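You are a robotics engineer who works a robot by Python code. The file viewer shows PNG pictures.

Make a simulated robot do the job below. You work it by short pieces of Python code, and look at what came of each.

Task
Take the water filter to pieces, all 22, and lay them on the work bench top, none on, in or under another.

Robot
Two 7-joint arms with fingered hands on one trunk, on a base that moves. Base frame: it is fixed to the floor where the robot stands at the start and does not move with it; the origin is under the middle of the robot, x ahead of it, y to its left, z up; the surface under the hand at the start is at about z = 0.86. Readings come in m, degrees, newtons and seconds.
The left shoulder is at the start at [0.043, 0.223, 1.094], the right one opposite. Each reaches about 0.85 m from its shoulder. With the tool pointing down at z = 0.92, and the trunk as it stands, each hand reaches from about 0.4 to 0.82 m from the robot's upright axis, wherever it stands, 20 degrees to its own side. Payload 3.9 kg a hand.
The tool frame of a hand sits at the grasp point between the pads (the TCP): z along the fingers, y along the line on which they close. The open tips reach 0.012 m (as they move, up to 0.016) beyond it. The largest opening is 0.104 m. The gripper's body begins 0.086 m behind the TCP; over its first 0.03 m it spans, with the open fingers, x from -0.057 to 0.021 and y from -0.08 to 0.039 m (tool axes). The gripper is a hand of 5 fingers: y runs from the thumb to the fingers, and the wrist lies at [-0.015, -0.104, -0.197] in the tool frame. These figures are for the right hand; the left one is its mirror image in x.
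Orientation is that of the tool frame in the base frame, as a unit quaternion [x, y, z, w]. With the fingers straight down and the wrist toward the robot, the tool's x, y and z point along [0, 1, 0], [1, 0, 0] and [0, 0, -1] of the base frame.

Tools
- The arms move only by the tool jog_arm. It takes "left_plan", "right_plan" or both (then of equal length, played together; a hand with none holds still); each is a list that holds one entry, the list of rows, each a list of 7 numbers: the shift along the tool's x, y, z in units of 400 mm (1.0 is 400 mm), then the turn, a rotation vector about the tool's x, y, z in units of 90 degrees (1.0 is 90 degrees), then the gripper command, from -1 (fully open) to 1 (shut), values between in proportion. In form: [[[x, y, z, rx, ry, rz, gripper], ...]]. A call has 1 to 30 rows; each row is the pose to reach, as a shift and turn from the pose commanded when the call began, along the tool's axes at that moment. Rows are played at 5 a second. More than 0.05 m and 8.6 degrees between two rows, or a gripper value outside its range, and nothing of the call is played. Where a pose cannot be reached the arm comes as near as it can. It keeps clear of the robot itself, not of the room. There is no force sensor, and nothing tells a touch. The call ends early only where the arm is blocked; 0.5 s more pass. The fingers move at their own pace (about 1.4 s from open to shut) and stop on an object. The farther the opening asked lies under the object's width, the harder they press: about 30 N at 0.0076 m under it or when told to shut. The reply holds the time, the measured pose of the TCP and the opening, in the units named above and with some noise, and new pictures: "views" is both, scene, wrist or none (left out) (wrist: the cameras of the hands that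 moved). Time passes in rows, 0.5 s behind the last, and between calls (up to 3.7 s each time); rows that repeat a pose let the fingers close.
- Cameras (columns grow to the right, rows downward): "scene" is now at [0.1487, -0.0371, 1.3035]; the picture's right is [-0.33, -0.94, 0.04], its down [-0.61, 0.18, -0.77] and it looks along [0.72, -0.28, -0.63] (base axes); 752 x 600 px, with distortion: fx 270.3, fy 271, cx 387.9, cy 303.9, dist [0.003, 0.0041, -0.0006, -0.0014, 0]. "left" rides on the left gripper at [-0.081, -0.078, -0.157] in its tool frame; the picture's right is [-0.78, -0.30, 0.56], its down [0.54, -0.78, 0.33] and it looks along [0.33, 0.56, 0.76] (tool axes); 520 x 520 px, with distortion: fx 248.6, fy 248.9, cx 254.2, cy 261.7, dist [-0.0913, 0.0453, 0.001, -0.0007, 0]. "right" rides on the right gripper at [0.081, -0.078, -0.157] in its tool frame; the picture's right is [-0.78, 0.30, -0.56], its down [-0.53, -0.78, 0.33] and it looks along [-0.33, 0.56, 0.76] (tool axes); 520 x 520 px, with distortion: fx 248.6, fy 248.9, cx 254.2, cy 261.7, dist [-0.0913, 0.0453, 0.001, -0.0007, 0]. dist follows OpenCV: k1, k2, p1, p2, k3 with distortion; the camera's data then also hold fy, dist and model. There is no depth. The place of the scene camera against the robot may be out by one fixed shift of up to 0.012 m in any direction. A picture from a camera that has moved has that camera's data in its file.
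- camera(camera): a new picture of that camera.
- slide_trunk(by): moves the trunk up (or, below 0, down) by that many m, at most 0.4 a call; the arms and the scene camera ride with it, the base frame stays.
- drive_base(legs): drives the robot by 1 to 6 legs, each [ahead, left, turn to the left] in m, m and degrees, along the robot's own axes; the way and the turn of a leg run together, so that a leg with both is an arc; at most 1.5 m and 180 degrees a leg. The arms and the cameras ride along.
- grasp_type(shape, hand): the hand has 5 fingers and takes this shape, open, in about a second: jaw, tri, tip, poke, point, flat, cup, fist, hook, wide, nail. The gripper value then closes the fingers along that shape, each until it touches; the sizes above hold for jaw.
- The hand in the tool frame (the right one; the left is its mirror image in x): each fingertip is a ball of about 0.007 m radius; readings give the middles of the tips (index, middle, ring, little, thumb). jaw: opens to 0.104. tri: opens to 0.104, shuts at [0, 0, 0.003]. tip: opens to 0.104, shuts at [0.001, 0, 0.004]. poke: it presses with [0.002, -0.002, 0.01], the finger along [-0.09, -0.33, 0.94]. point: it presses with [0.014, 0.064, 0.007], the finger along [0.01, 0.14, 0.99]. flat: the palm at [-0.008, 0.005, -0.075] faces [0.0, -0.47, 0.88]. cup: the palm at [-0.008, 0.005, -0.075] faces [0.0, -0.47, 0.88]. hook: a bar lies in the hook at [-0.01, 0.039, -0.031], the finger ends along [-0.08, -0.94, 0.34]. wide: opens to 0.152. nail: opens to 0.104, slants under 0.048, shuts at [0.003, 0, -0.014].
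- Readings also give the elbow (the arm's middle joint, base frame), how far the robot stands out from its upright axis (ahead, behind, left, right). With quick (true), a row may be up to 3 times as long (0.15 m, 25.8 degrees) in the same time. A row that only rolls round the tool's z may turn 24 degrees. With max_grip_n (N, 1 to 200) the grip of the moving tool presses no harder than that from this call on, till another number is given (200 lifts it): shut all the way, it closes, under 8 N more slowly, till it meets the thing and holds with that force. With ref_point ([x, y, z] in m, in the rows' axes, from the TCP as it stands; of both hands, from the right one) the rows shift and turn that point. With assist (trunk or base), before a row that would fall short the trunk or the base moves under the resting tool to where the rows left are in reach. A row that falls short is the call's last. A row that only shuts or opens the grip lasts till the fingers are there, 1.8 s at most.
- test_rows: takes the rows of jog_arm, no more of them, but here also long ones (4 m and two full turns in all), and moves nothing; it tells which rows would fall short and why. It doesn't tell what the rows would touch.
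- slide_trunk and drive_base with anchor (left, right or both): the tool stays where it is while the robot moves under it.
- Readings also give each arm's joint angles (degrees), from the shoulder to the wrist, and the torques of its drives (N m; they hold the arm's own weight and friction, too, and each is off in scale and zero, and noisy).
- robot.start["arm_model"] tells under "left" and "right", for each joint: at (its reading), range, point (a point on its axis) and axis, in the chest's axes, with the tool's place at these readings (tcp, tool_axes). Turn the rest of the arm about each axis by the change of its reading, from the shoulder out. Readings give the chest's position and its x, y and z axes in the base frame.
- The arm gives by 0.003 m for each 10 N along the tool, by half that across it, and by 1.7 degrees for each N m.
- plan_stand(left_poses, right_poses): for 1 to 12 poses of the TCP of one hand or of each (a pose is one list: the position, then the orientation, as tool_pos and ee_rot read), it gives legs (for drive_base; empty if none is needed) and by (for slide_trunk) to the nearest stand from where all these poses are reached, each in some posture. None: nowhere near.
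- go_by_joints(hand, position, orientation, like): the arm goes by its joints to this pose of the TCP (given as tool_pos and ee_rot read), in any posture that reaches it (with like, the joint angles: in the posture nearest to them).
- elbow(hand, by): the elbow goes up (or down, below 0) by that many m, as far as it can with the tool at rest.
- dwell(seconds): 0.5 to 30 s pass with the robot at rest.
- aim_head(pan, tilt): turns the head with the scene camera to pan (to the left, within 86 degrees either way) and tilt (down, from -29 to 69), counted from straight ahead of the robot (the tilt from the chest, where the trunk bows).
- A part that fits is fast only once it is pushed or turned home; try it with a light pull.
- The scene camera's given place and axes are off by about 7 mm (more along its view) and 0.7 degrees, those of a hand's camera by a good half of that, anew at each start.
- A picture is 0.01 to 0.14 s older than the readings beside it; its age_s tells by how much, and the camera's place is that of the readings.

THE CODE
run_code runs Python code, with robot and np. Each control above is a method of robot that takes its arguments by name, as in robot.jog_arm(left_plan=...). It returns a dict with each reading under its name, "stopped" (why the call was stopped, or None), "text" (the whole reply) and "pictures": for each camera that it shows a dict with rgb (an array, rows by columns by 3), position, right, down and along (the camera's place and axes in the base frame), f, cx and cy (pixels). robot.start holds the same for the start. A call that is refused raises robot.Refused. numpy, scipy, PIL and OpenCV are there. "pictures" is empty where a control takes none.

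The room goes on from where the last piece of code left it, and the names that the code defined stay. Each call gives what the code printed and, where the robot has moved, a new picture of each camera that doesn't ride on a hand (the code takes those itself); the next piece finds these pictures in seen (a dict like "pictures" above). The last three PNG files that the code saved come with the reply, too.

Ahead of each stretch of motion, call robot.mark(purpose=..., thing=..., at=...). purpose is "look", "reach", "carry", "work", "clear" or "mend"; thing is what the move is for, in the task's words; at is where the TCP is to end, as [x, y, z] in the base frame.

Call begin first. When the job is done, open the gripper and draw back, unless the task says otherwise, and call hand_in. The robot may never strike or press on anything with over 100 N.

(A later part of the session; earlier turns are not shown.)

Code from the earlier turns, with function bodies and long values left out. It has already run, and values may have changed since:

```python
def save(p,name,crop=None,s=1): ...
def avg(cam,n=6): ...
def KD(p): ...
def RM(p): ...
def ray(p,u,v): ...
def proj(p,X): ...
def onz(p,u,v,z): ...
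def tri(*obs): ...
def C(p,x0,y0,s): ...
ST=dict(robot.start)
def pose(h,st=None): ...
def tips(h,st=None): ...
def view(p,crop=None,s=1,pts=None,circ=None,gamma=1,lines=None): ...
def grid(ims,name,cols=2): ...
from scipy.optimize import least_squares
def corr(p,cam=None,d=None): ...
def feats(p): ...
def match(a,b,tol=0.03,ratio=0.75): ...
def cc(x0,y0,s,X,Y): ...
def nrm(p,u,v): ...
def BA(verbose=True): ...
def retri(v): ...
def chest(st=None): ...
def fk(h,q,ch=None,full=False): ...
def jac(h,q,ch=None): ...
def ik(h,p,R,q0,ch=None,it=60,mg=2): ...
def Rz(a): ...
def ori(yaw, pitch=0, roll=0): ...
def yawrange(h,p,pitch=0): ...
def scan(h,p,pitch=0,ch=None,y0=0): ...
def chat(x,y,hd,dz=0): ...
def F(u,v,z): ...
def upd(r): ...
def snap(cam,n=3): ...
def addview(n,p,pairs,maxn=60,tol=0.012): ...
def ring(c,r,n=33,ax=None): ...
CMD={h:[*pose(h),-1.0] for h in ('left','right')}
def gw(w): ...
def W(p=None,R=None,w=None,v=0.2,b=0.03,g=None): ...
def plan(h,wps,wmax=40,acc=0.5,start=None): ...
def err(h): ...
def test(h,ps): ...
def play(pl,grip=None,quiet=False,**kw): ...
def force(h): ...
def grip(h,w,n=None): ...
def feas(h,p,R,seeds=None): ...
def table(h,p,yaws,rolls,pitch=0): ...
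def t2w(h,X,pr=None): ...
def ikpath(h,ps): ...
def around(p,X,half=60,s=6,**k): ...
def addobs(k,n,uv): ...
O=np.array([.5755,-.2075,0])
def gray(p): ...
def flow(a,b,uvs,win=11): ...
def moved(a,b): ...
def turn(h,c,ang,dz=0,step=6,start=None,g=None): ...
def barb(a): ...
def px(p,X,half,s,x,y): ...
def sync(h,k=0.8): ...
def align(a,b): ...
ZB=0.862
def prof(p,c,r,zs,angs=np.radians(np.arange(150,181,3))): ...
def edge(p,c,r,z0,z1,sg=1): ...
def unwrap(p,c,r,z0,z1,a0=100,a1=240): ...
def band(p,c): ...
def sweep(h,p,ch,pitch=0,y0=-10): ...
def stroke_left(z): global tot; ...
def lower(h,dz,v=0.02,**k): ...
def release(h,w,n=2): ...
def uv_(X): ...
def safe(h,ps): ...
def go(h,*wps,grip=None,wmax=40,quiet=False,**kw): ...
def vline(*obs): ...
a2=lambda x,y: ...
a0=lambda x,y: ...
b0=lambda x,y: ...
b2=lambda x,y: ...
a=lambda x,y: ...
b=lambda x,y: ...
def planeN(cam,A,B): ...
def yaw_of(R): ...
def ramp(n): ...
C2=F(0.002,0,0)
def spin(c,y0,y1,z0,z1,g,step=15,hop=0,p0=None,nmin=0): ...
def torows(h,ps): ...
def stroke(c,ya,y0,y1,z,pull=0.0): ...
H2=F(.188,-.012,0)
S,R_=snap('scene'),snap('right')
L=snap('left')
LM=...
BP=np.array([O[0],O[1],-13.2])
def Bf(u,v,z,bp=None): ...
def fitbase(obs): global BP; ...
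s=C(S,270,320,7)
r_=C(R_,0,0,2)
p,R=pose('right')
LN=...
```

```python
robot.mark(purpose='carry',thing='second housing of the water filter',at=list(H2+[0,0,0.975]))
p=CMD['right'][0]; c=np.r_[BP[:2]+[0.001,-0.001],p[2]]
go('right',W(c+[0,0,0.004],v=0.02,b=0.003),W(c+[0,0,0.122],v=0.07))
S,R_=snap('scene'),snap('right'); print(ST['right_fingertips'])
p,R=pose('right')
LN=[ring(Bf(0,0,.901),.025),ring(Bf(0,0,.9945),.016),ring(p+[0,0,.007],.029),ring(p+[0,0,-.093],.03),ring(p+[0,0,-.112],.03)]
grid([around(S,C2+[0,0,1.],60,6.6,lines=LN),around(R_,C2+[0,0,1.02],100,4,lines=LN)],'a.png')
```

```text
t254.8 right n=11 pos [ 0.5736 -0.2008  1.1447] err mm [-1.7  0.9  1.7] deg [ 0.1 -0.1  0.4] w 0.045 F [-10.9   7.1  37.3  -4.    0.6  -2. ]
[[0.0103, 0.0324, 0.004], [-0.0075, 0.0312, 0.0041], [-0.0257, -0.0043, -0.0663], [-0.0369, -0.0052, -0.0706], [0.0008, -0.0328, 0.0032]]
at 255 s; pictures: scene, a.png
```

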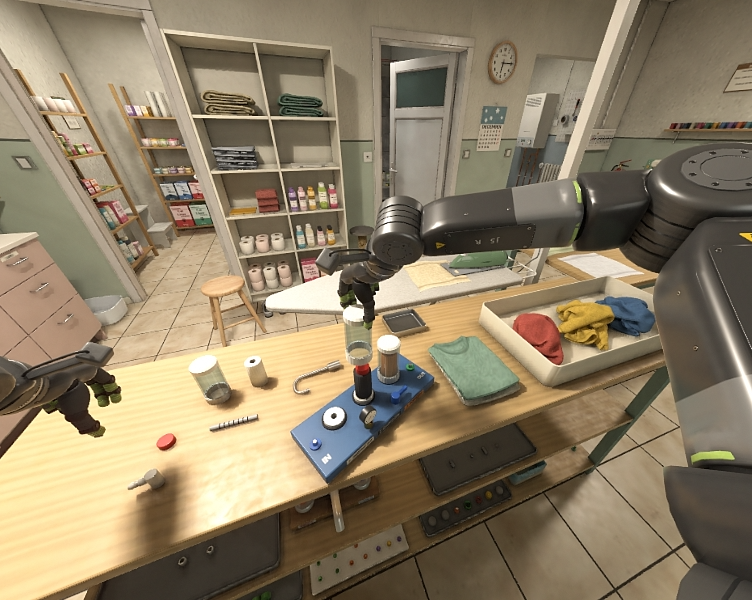

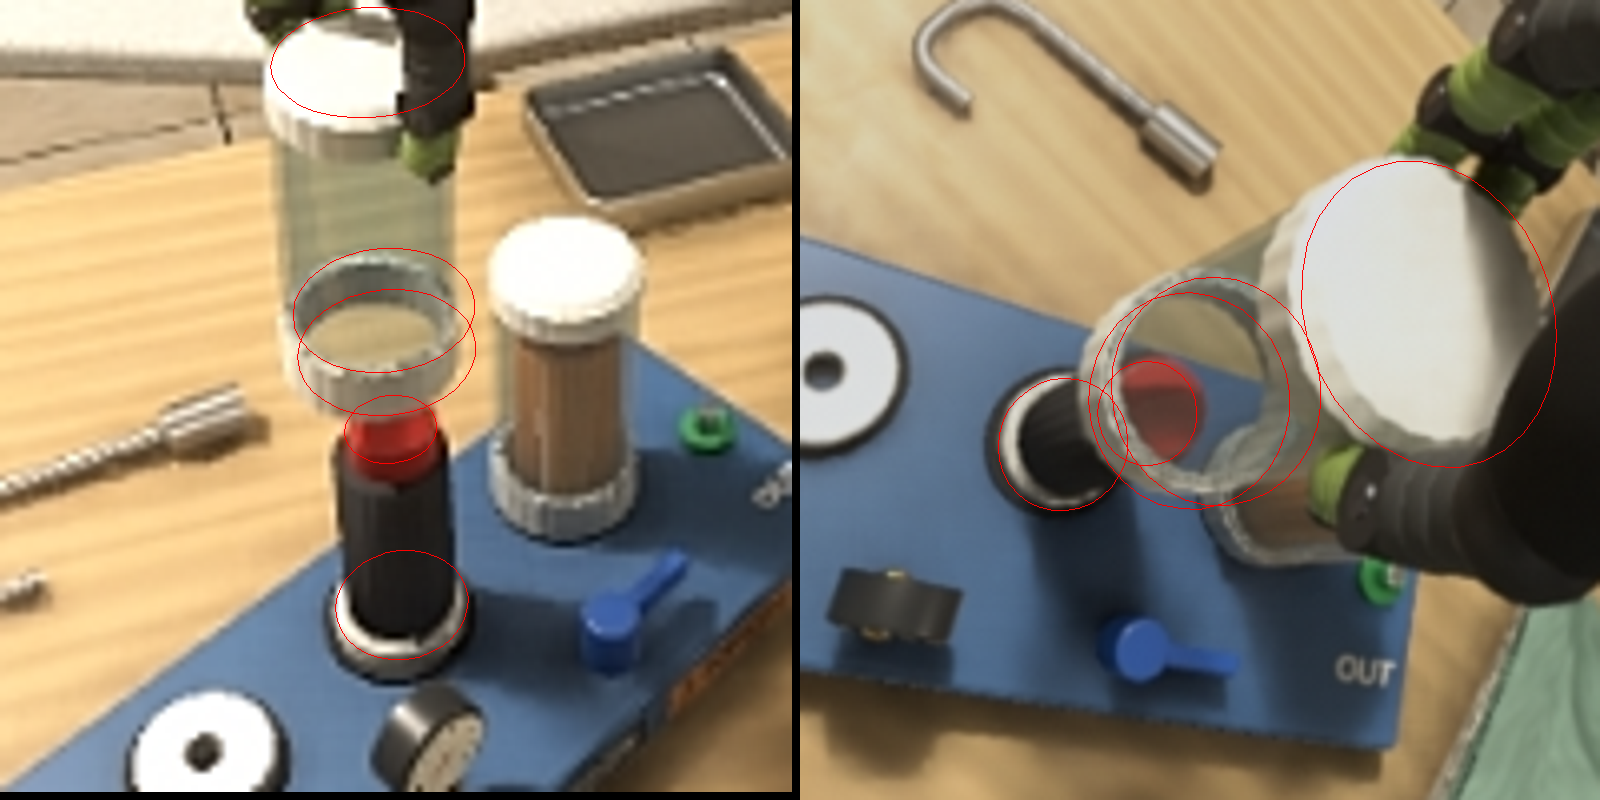

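```python
sync('right',0.5)
go('right',W(F(.09,.01,1.15),ori(-8),b=0.05),W(H2+[0,0,1.10],ori(-14),b=0.05),W(H2+[0,0,0.984],v=0.1,b=0.004),W(H2+[0,0,0.9735],v=0.025))
S,R_=snap('scene'),snap('right'); p,R=pose('right')
LN=[ring(p+[0,0,-.093],.03),ring([p[0],p[1],ZB],.03)]
grid([around(S,p-[0,0,.06],50,8,lines=LN),around(R_,p-[0,0,.06],100,4,lines=LN)],'a.png')
```

```text
t258.1 right n=13 pos [ 0.7559 -0.2625  0.9708] err mm [ 0.1 -0.4 -2.7] deg [-0.2  0.   0.4] w 0.045 F [-41.8   4.3  48.8  -1.8  -4.5  -0.7]
at 258 s; pictures: scene, a.png
```

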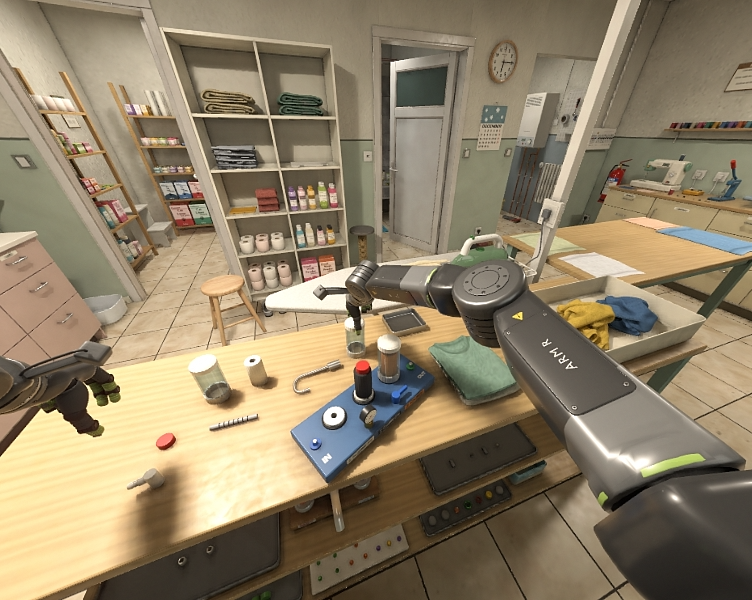

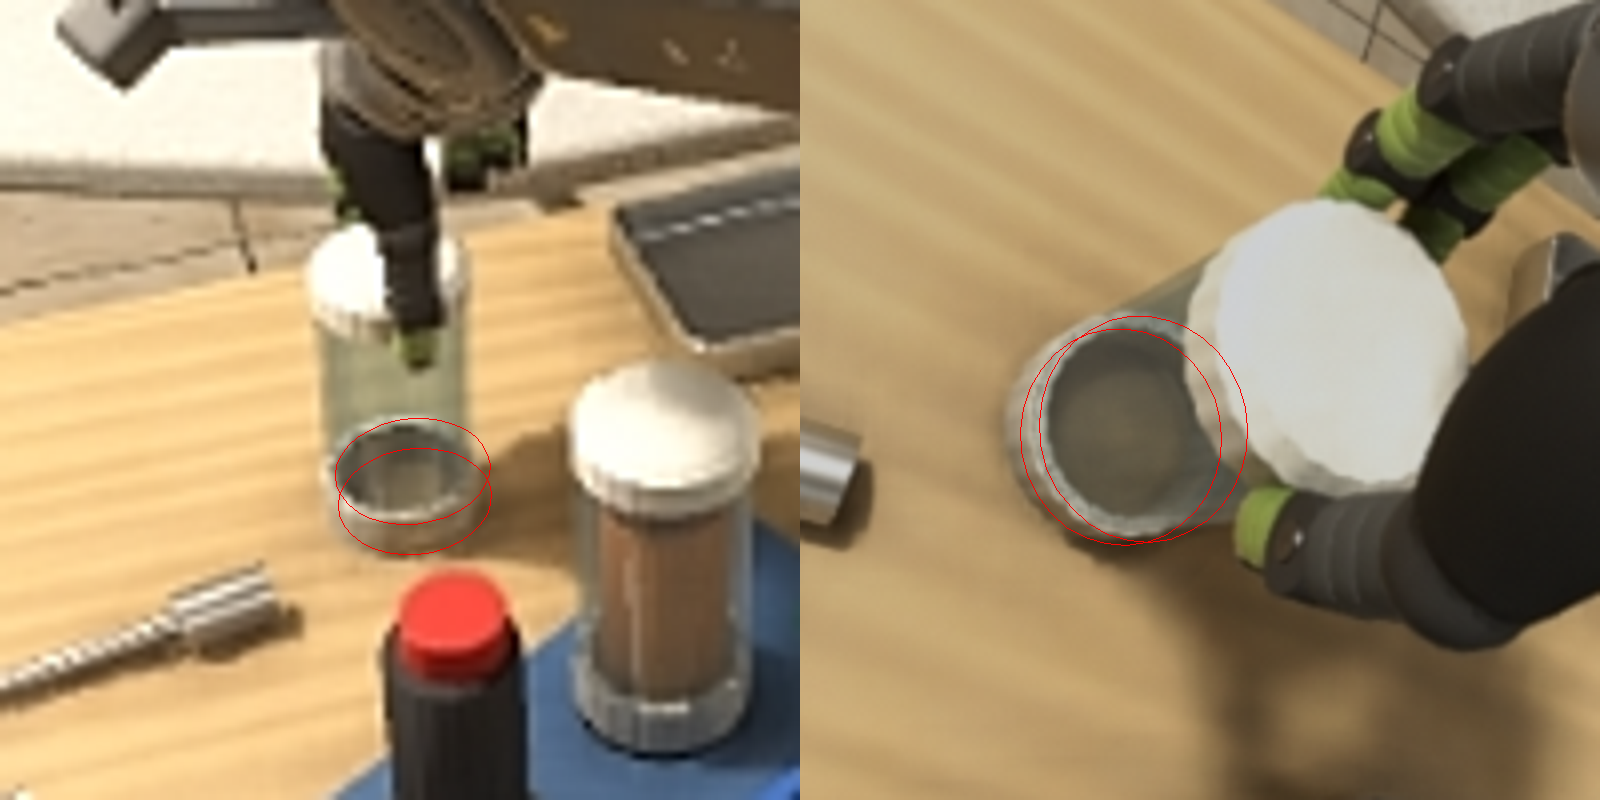

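```python
robot.mark(purpose='clear',thing='second housing of the water filter',at=list(H2+[0,0,1.05]))
p,R,_=CMD['right']; play({'right':[(p-[0,0,0.001],R,gw(0.076))]})
robot.mark(purpose='mend',thing='base of the water filter',at=list(Bf(-.0195,.12,.87)))
r=upd(robot.grasp_type(shape='wide',hand='left')); print(r['left_fingertips'],r['left_width']); CMD['left'][2]=-1.0
sync('left',1.0); sync('right',0.5)
p=CMD['right'][0]
pr=safe('right',plan('right',[W(p+[0,0,0.09],v=0.12,b=0.04),W(F(0.02,-.10,1.085),ori(-80),b=0.03)]))
pl=safe('left',plan('left',[W(Bf(-.0195,.15,.99),ori(14),b=0.05),W(Bf(-.0195,.12,.96),ori(BP[2]),b=0.02),W(Bf(-.0195,.12,.905),v=0.08)]))
play({'left':pl,'right':pr})
S,L=snap('scene'),snap('left')
def baselines(bp=None): return [[Bf(*LM[k],bp) for k in ('FL','BL','BR','FR','FL')]]
grid([around(S,Bf(-.02,.1,.9),70,5.7,lines=baselines(),circ=[(t,0.007) for t in tips('left')]),view(L,None,1.54,gamma=1.5,lines=[np.linspace(Bf(u,.175,.888),Bf(u,0,.888),10) for u in (-.088,.049)])],'a.png')
print(ST['left_fingertips'])
```

```text
t259.8 right n=1 pos [ 0.7563 -0.262   0.9708] err mm [ 0.5  0.1 -1.7] deg [-0.2  0.   0.4] w 0.0746 F [-48.1   4.   47.7  -1.8  -5.8  -0.7]
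[[-0.0062, 0.0818, -0.0133], [0.0111, 0.0806, -0.0112], [0.0285, 0.0767, -0.0123], [0.0456, 0.0687, -0.0276], [0.0008, -0.0831, -0.0141]] 0.1495
t264.9 left n=14 pos [ 0.5223 -0.0936  0.9029] err mm [ 0.6 -2.6 -2.1] deg [ 0.5 -0.1  0. ] w 0.1518 F [ 6.5  3.9 42.9  2.   0.8 -2.2]
t264.9 right n=14 pos [ 0.571  -0.3079  1.0849] err mm [-1.1  1.5 -0.1] deg [-0.   0.1 -0.1] w 0.0746 F [-17.    1.8  38.2   0.6  -2.5   1.7]
[[-0.0059, 0.0839, -0.0137], [0.0108, 0.0828, -0.0137], [0.028, 0.0836, -0.017], [0.0464, 0.0765, -0.0367], [-0.0017, -0.0846, -0.0151]]
at 265 s; pictures: scene, a.png
```

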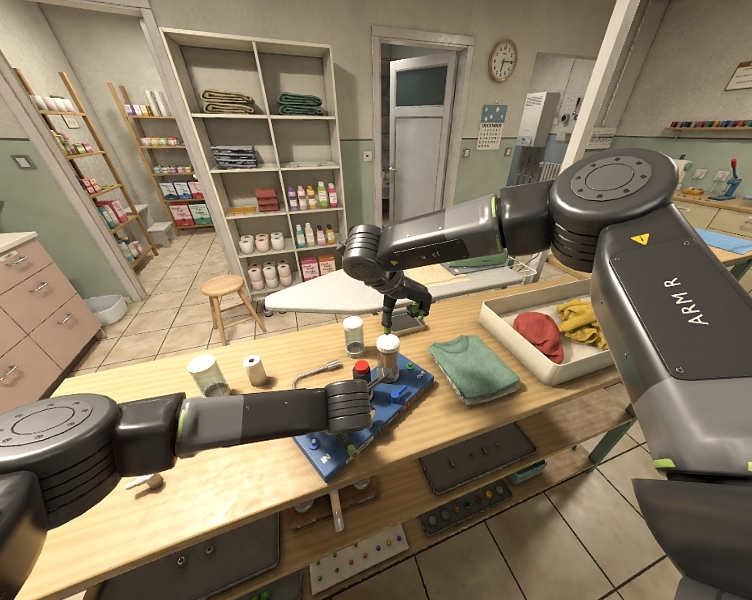

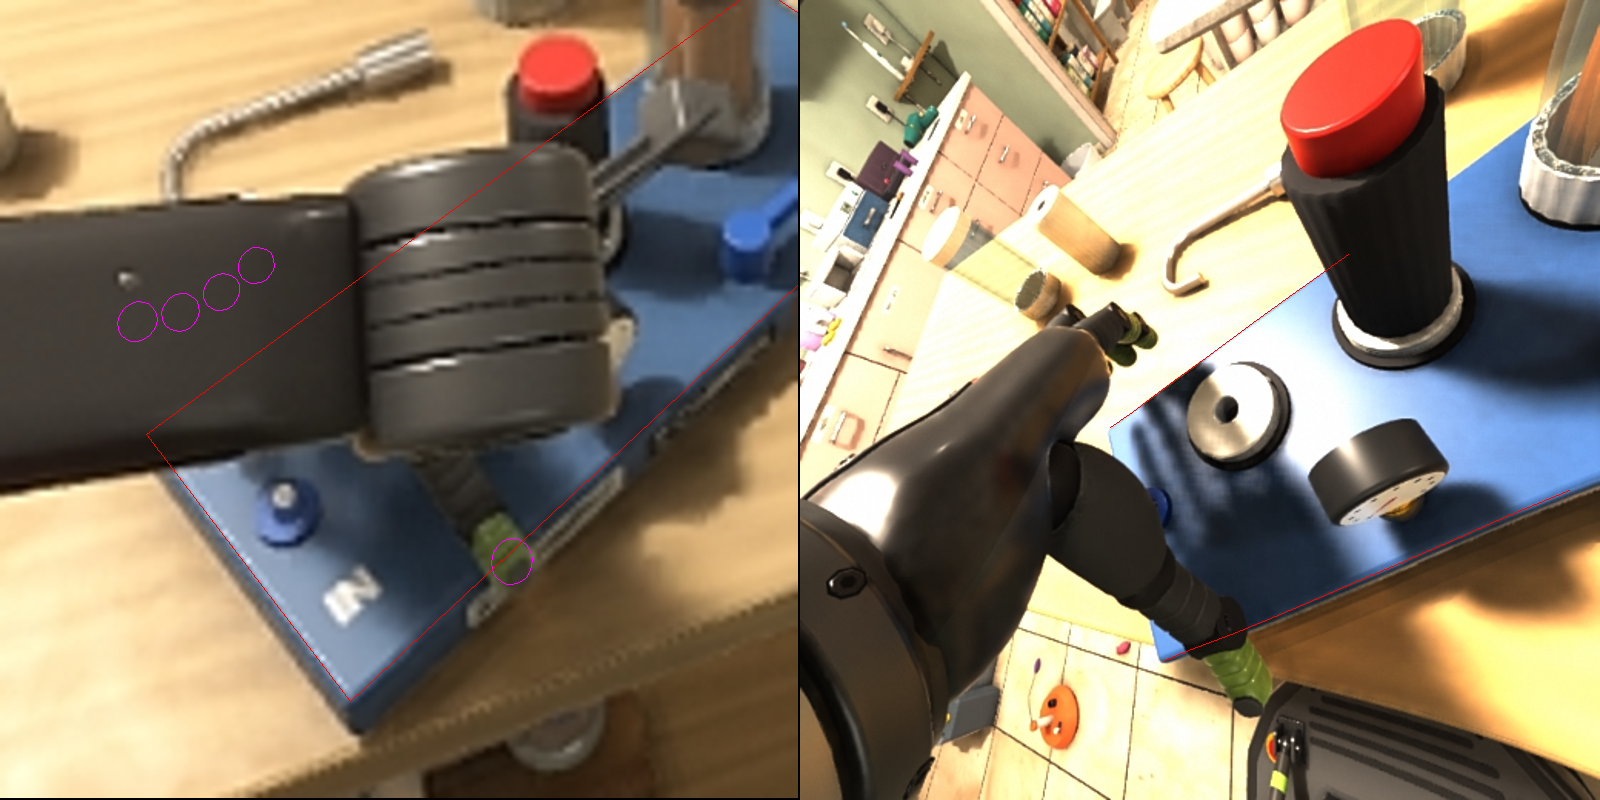

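```python
sync('left',0.7)
pg=Bf(-.0195,.12,.870)
go('left',W(pg,ori(BP[2]),v=0.05))
p,R,_=CMD['left']; play({'left':[(p,R,1.0)]},25); print(ST['left_fingertips'])
BP0=np.array([O[0]+0.001,O[1],-13.2]); BPa=BP.copy()
ps=[]
for t in ramp(14):
    bp=BPa+(BP0-BPa)*t; ps.append((Bf(-.0195,.12,.870,bp),ori(bp[2]),1.0))
play({'left':safe('left',ps)}); print(ST['left_fingertips'])
S,L,R_=snap('scene'),snap('left'),snap('right')
grid([around(S,C2+[0,0,.9],100,4,lines=baselines(BP0)),view(L,None,1.54,gamma=1.5,lines=[np.linspace(Bf(u,.175,.888,BP0),Bf(u,-.1,.888,BP0),10) for u in (-.088,.049)])],'a.png')
```

```text
t266.2 left n=4 pos [ 0.5209 -0.0922  0.8716] err mm [-0.8 -1.2  1.6] deg [-0.5 -0.1 -0.1] w 0.1518 F [ 7.9  1.1 36.6  2.5  1.4 -1.7]
t267.2 left n=1 pos [ 0.522  -0.0925  0.8719] err mm [ 0.3 -1.5  1.9] deg [-0.4 -0.1  0. ] w 0.1462 F [ 8.4 -1.1 35.7  2.8  1.8 -1.5]
[[-0.0064, 0.0778, -0.0096], [0.0108, 0.0768, -0.0066], [0.0278, 0.077, -0.0112], [0.0431, 0.0648, -0.0254], [-0.0007, -0.0839, -0.0151]]
t270.5 left n=14 pos [ 0.5745 -0.0911  0.8838] err mm [-10.4  -4.9  13.8] deg [-0.4  3.2 -0.1] w 0.112 F [13.1  0.5 12.9  3.2 -2.1 -0.6]
[[-0.0051, 0.0563, 0.001], [0.011, 0.0625, -0.0003], [0.0268, 0.0689, -0.0066], [0.0429, 0.0597, -0.0207], [-0.0098, -0.0745, -0.0056]]
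at 271 s; pictures: scene, a.png
```

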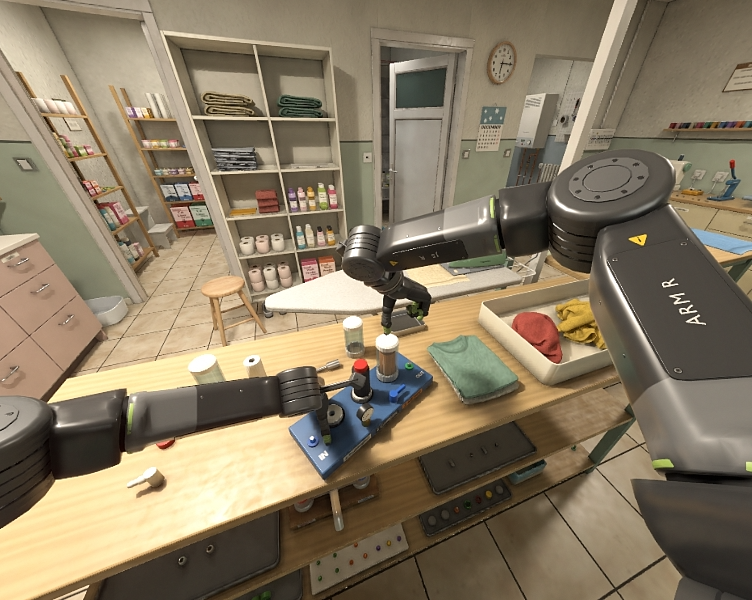

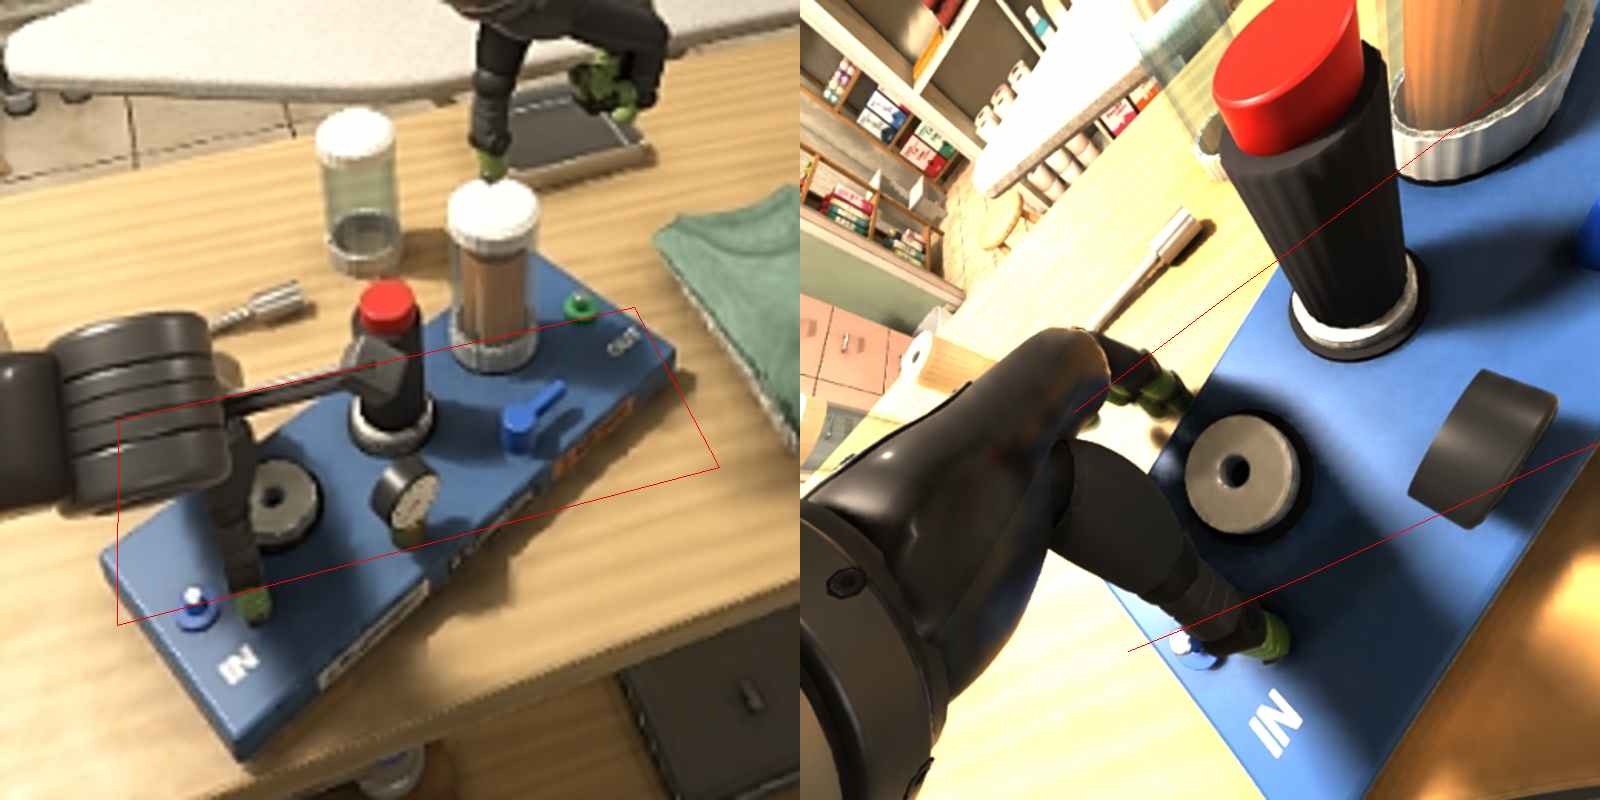

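```python
p,R=pose('left')
ps=plan('left',[W(p+[0,0,0.02],g=-0.6,v=0.06,b=0.01),W(Bf(-.07,.14,.955),ori(12,15),g=-0.6,v=0.12)])
play({'left':safe('left',ps)})
r=upd(robot.grasp_type(shape='tri',hand='left')); CMD['left'][2]=-1.0; sync('left',1.0)
S,L,R_=snap('scene'),snap('left'),snap('right')
view(S,(270,320,450,490),7,lines=baselines()).save('a.png')
view(R_,None,2,lines=[ring(Bf(0,-.0887,1.0135),.029),ring(Bf(0,0,.9945),.016)]).save('b.png')
```

```text
t273.5 left n=9 pos [ 0.4668 -0.0859  0.9547] err mm [-0.8  0.2 -0.3] deg [ 0.2 -0.3 -0.1] w 0.1165 F [12.7  3.1 42.8  1.8  2.2 -3.7]
at 274 s; pictures: scene, a.png, b.png
```

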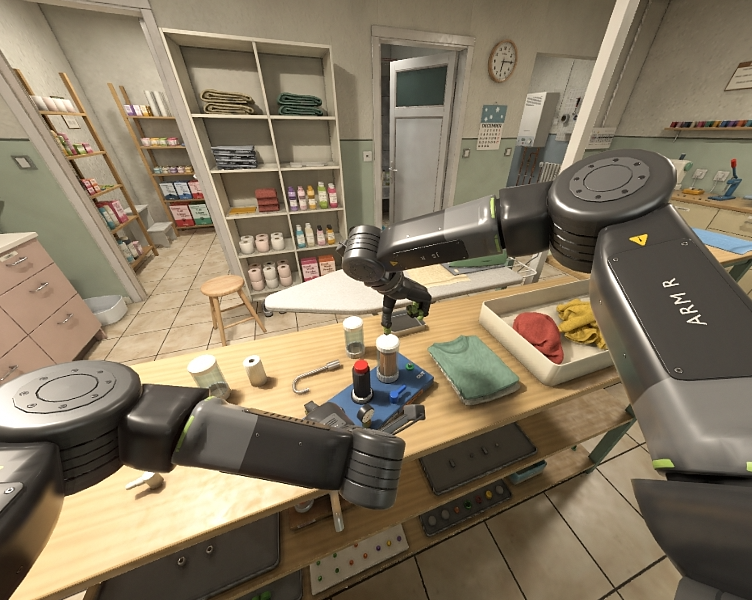

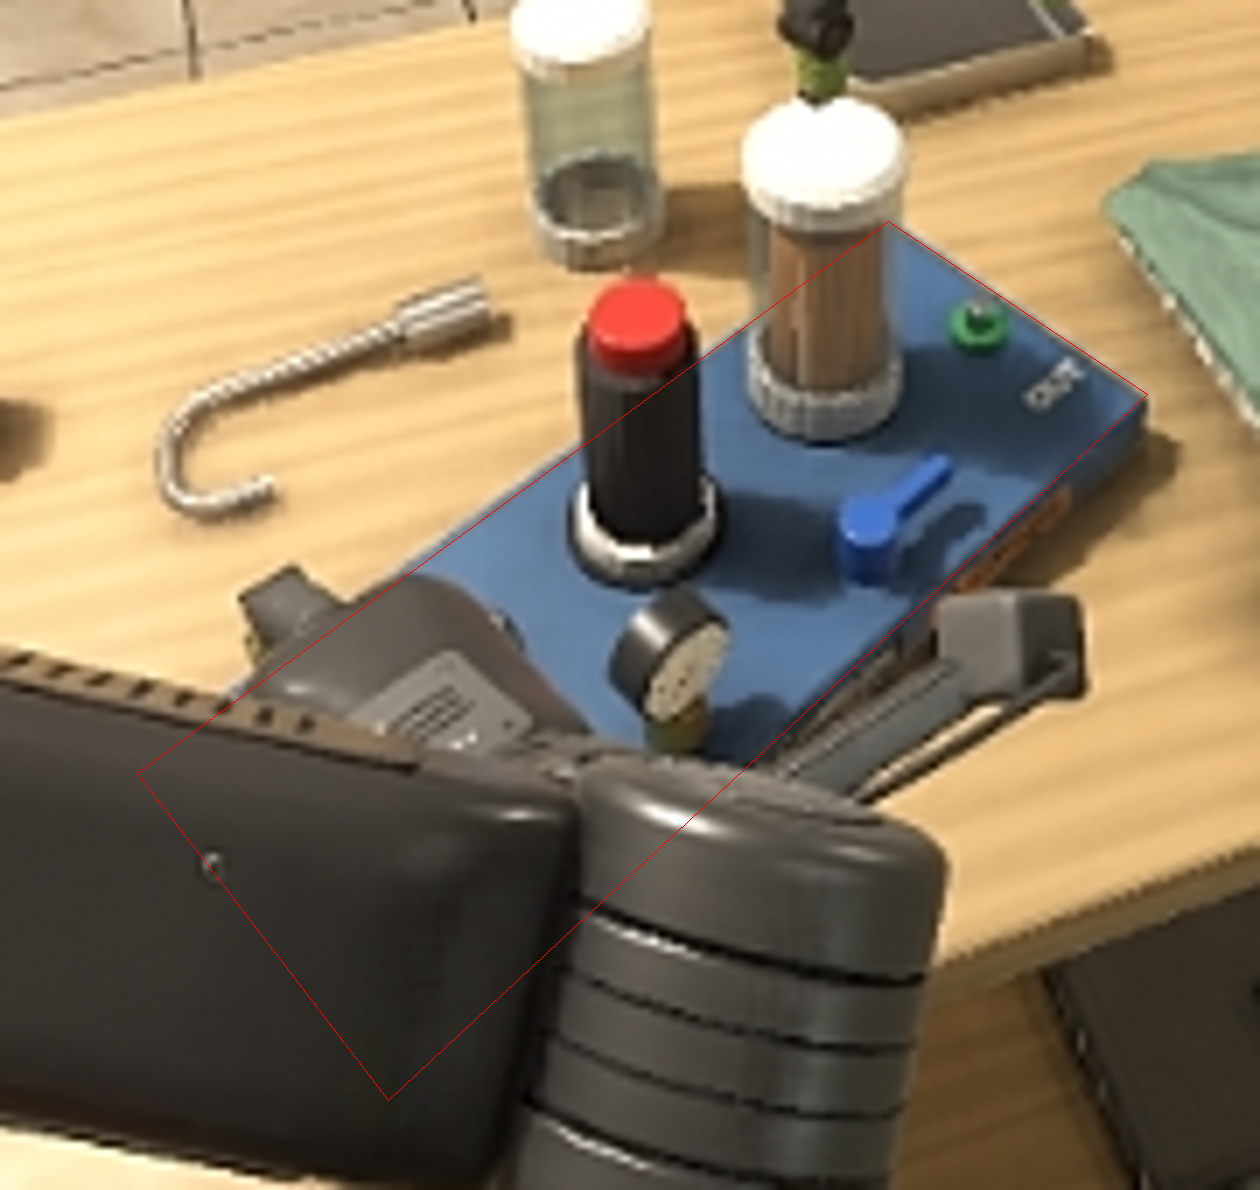

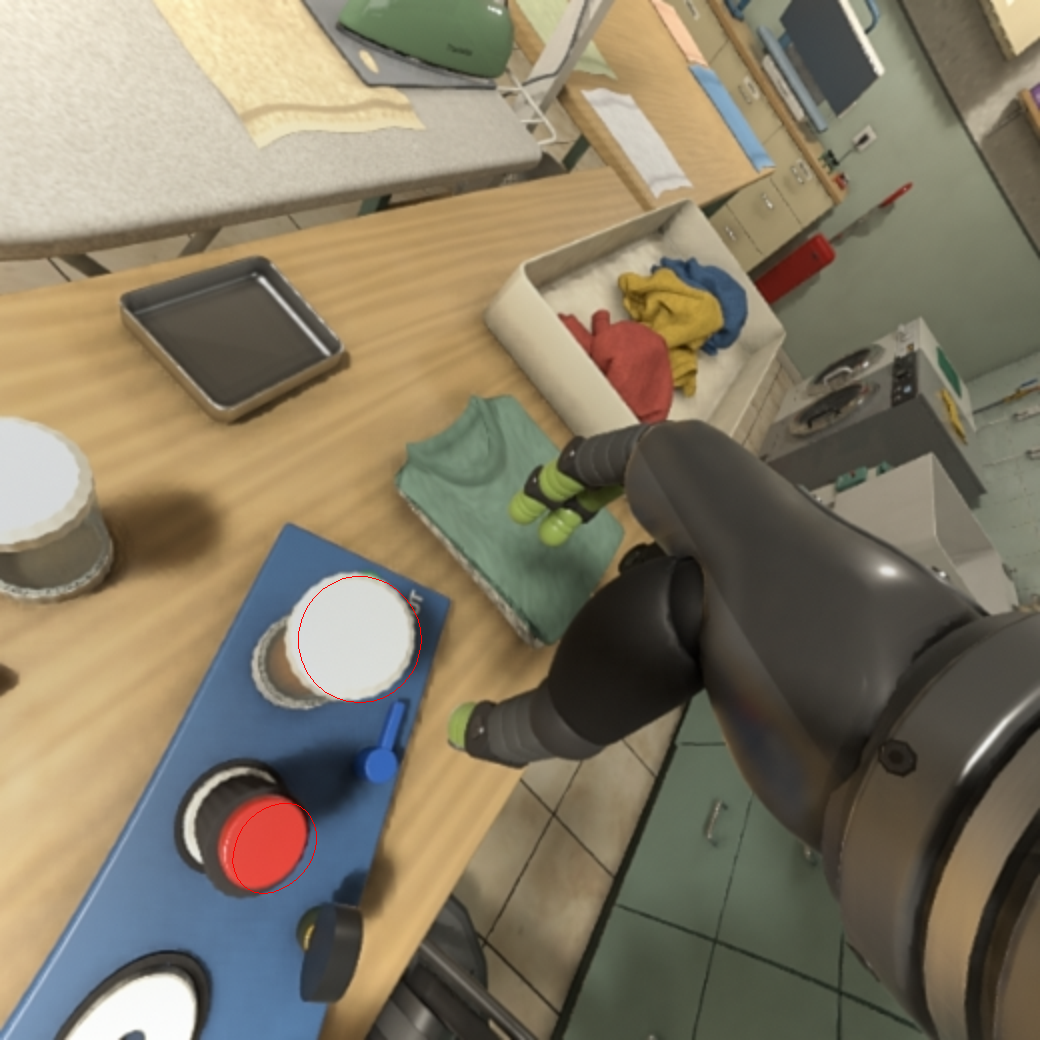

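```python
LM['red2']=(0,0,.9945); LM['red3']=(0,-.0887,.9945)
s=C(S,270,320,7); r_=C(R_,0,0,2)
fitbase([('OUT',s(1055,384)),('stubO',s(978,308)),('FR',s(1143,395)),('cap3',s(822,152)),('red2',s(638,312)),('valve',s(866,520)),('cap3',r_(354,634)),('red2',r_(263,843)),('BR',r_(289,523)),('FR',r_(451,599)),('valve',r_(378,765))])
def thumbpose(bp,gap=0.0,z=0.8765,pitch=24):
    R=ori(bp[2]-4,pitch); return Bf(-.088-0.008-gap,.135,z,bp)-R@np.array([0,-.037,.003]),R
p,R=thumbpose(BP,0.008)
pl=plan('left',[W(p+[0,0,0.04],R,w=0.06,v=0.12,b=0.02),W(p,v=0.05)])
c3=Bf(0,-.0887,0); sync('right',0.7)
pr=plan('right',[W(c3+[0,0,1.06],ori(-110),w=0.078,v=0.12,b=0.02),W(c3+[0,0,1.009],ori(-120),w=0.076,v=0.05)])
print(test('left',pl),test('right',pr))
print(uv_(p),uv_(c3))
view(L,None,2,gamma=1.5,lines=[np.linspace(Bf(u,.175,.888),Bf(u,-.1,.888),10) for u in (-.088,.049)]+[ring(Bf(0,.0887,.901),.025)]).save('a.png')
```

```text
base [ 0.5798 -0.199  14.5158] [0.002 0.009 0.   ] res [0.4 1.  0.6 1.3 1.4 0.7 2.7 0.6 1.  0.7 0.9]
every row is in reach
left fingertips at the last pose, as now bent (base frame): [[0.533, -0.086, 0.916], [0.531, -0.069, 0.916], [0.446, -0.069, 0.936], [0.44, -0.058, 0.941], [0.424, -0.099, 0.869]] every row is in reach
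right fingertips at the last pose, as now bent (base frame): [[0.587, -0.328, 1.004], [0.572, -0.32, 1.004], [0.583, -0.266, 1.064], [0.574, -0.26, 1.071], [0.624, -0.245, 1.006]]
[-0.123  0.094  0.894] [ 0.043 -0.069  0.   ]
at 274 s; pictures: scene, a.png
```

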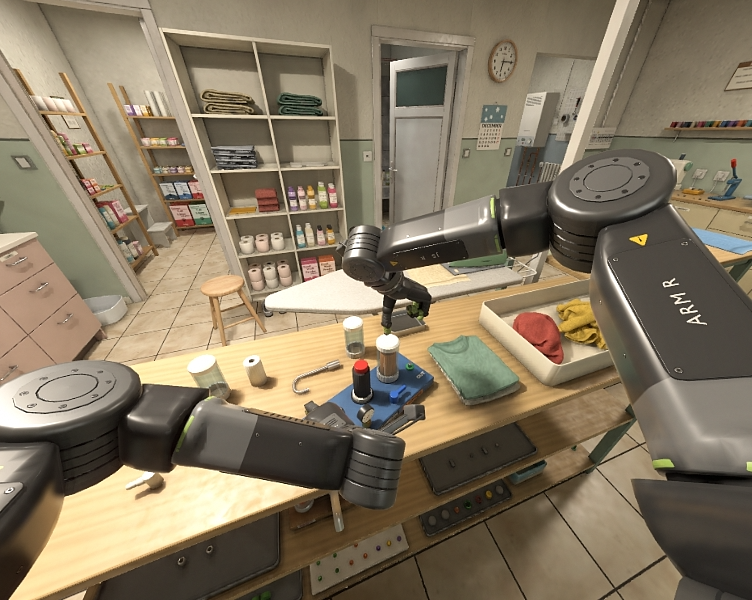

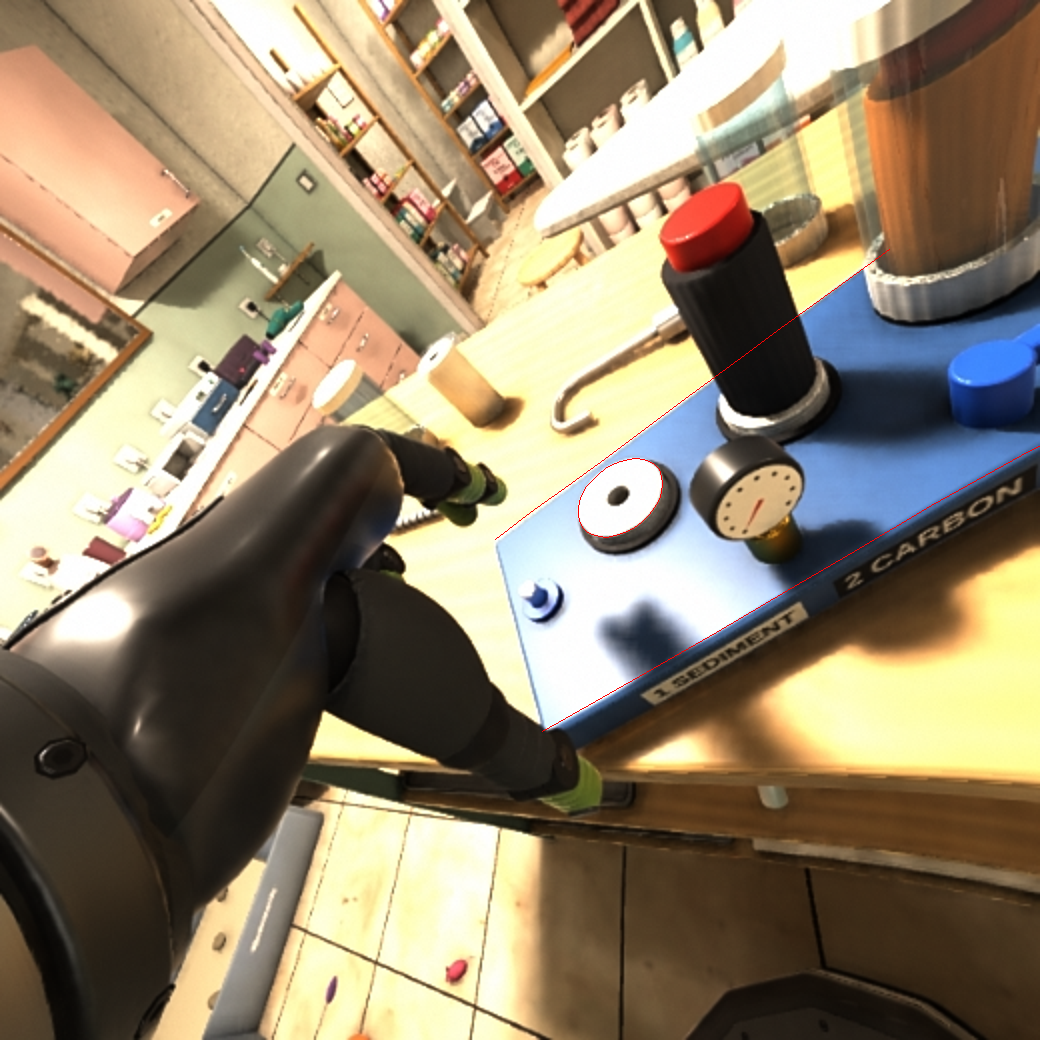

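```python
play({'left':pl,'right':pr}); print(tips('left').round(3))
grip('right',0.0,22); print(ST['right_fingertips'])
BPa=BP.copy(); BP0=np.array([O[0]+0.001,O[1],-13.2])
p,R=thumbpose(BPa,0.0); gl=gw(0.06)
pl=[((CMD['left'][0]+p)/2,R,gl),(p,R,gl)]; pr=[tuple(CMD['right'])]*2
for t in ramp(15):
    bp=BPa+(BP0-BPa)*t; p,R=thumbpose(bp,-0.002*t); pl.append((p,R,gl)); pr.append((Bf(0,-.0887,1.009,bp),CMD['right'][1],1.0))
safe('left',pl);safe('right',pr)
play({'left':pl,'right':pr}); print(tips('left').round(3),ST['right_fingertips'])
S,L,R_=snap('scene'),snap('left'),snap('right')
grid([around(S,C2+[0,0,.9],100,4,lines=baselines(BP0)),view(L,None,1.54,gamma=1.5,lines=[np.linspace(Bf(u,.175,.888,BP0),Bf(u,-.1,.888,BP0),10) for u in (-.088,.049)])],'a.png')
```

```text
t276.9 left n=9 pos [ 0.4782 -0.0897  0.8928] err mm [ 0.9 -1.3 -1.5] deg [-0.3 -0.1  0.3] w 0.0598 F [13.2  2.8 41.9  1.5  3.3 -4. ]
t276.9 right n=9 pos [ 0.6015 -0.2845  1.0085] err mm [-0.5  0.3 -0.5] deg [0.4 0.  0.1] w 0.0746 F [-39.4  -4.   44.7   3.1  -9.2   4.2]
[[ 0.515 -0.091  0.905]
 [ 0.512 -0.074  0.904]
 [ 0.446 -0.07   0.94 ]
 [ 0.438 -0.06   0.945]
 [ 0.445 -0.095  0.875]]
t278.6 right n=1 pos [ 0.6019 -0.2847  1.0084] err mm [-0.1  0.1 -0.6] deg [0.3 0.1 0.3] w 0.0481 F [-45.4  -3.5  46.8   3.3 -10.4   4.7]
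[[0.0089, 0.034, 0.0039], [-0.0097, 0.0326, 0.0031], [-0.0252, -0.0074, -0.0599], [-0.0358, -0.0072, -0.0655], [-0.0008, -0.0317, 0.0038]]
t282.6 left n=17 pos [ 0.5461 -0.0641  0.894 ] err mm [-0.8  0.1 -0.3] deg [-0.5  0.3  0.4] w 0.0566 F [ 9.   8.9 59.8  5.1  7.9 -3.4]
t282.6 right n=17 pos [ 0.5538 -0.2935  1.0072] err mm [-2.4  0.4 -1.8] deg [-0.   0.4 -0. ] w 0.015 F [-22.2  -1.2  45.    2.7  -7.    3.2]
[[ 0.578 -0.082  0.906]
 [ 0.583 -0.066  0.905]
 [ 0.527 -0.032  0.942]
 [ 0.525 -0.019  0.946]
 [ 0.52  -0.054  0.878]] [[0.0063, 0.0108, 0.0032], [-0.0101, 0.0067, -0.0001], [-0.0248, -0.0042, -0.0662], [-0.0363, -0.006, -0.0714], [-0.0005, 0.0038, -0.005]]
at 283 s; pictures: scene, a.png
```

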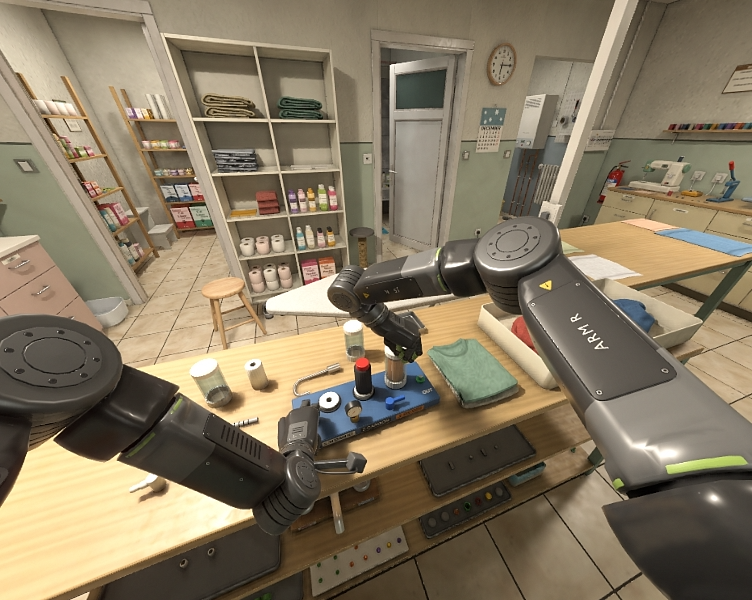

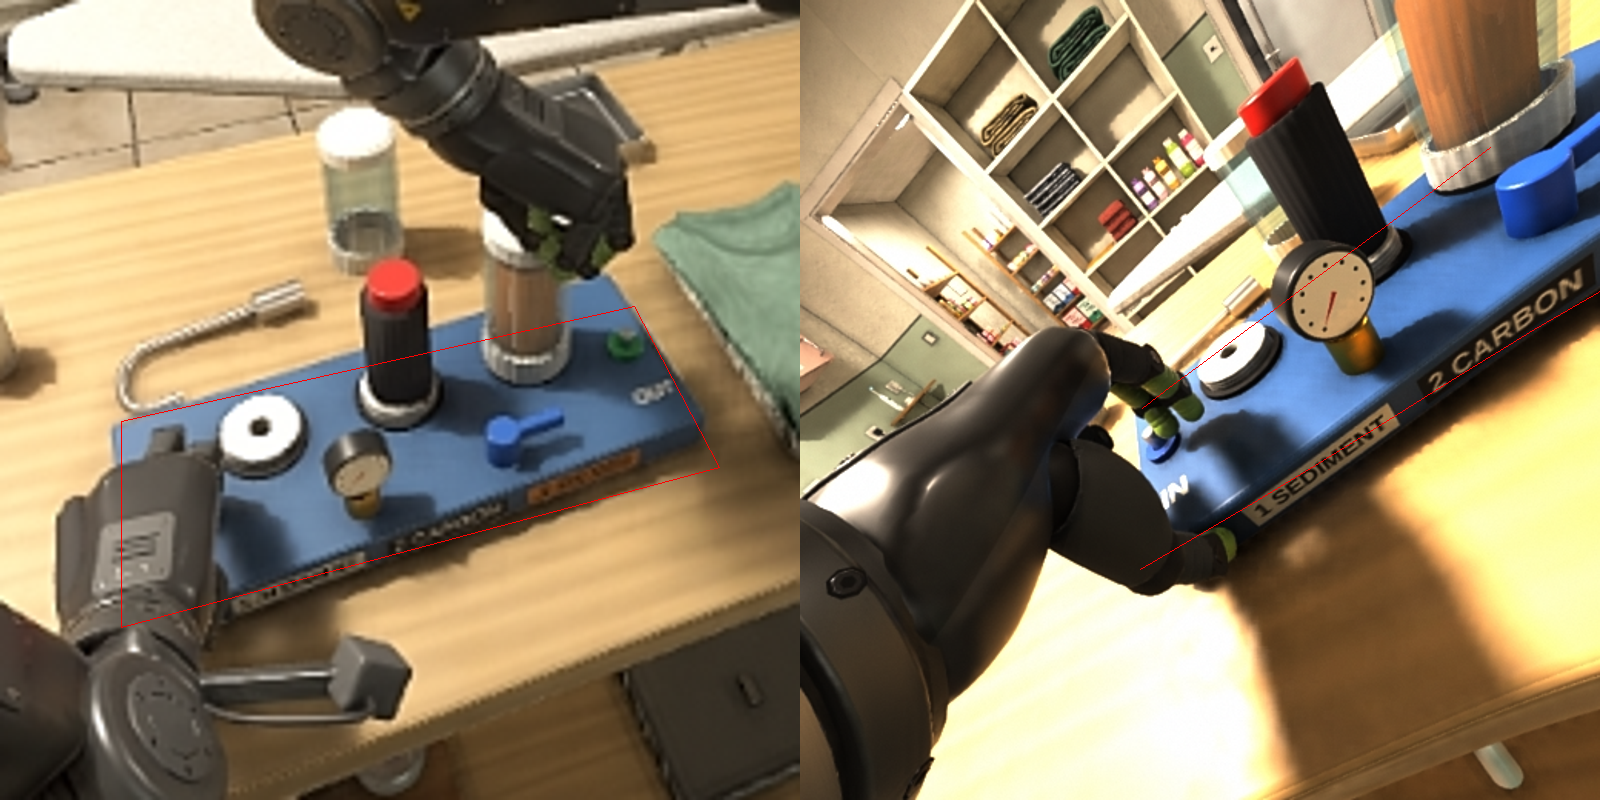

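```python
view(S,(270,320,450,460),7).save('a.png')
view(R_,None,2).save('b.png')
```

```text
at 283 s; pictures: a.png, b.png
```

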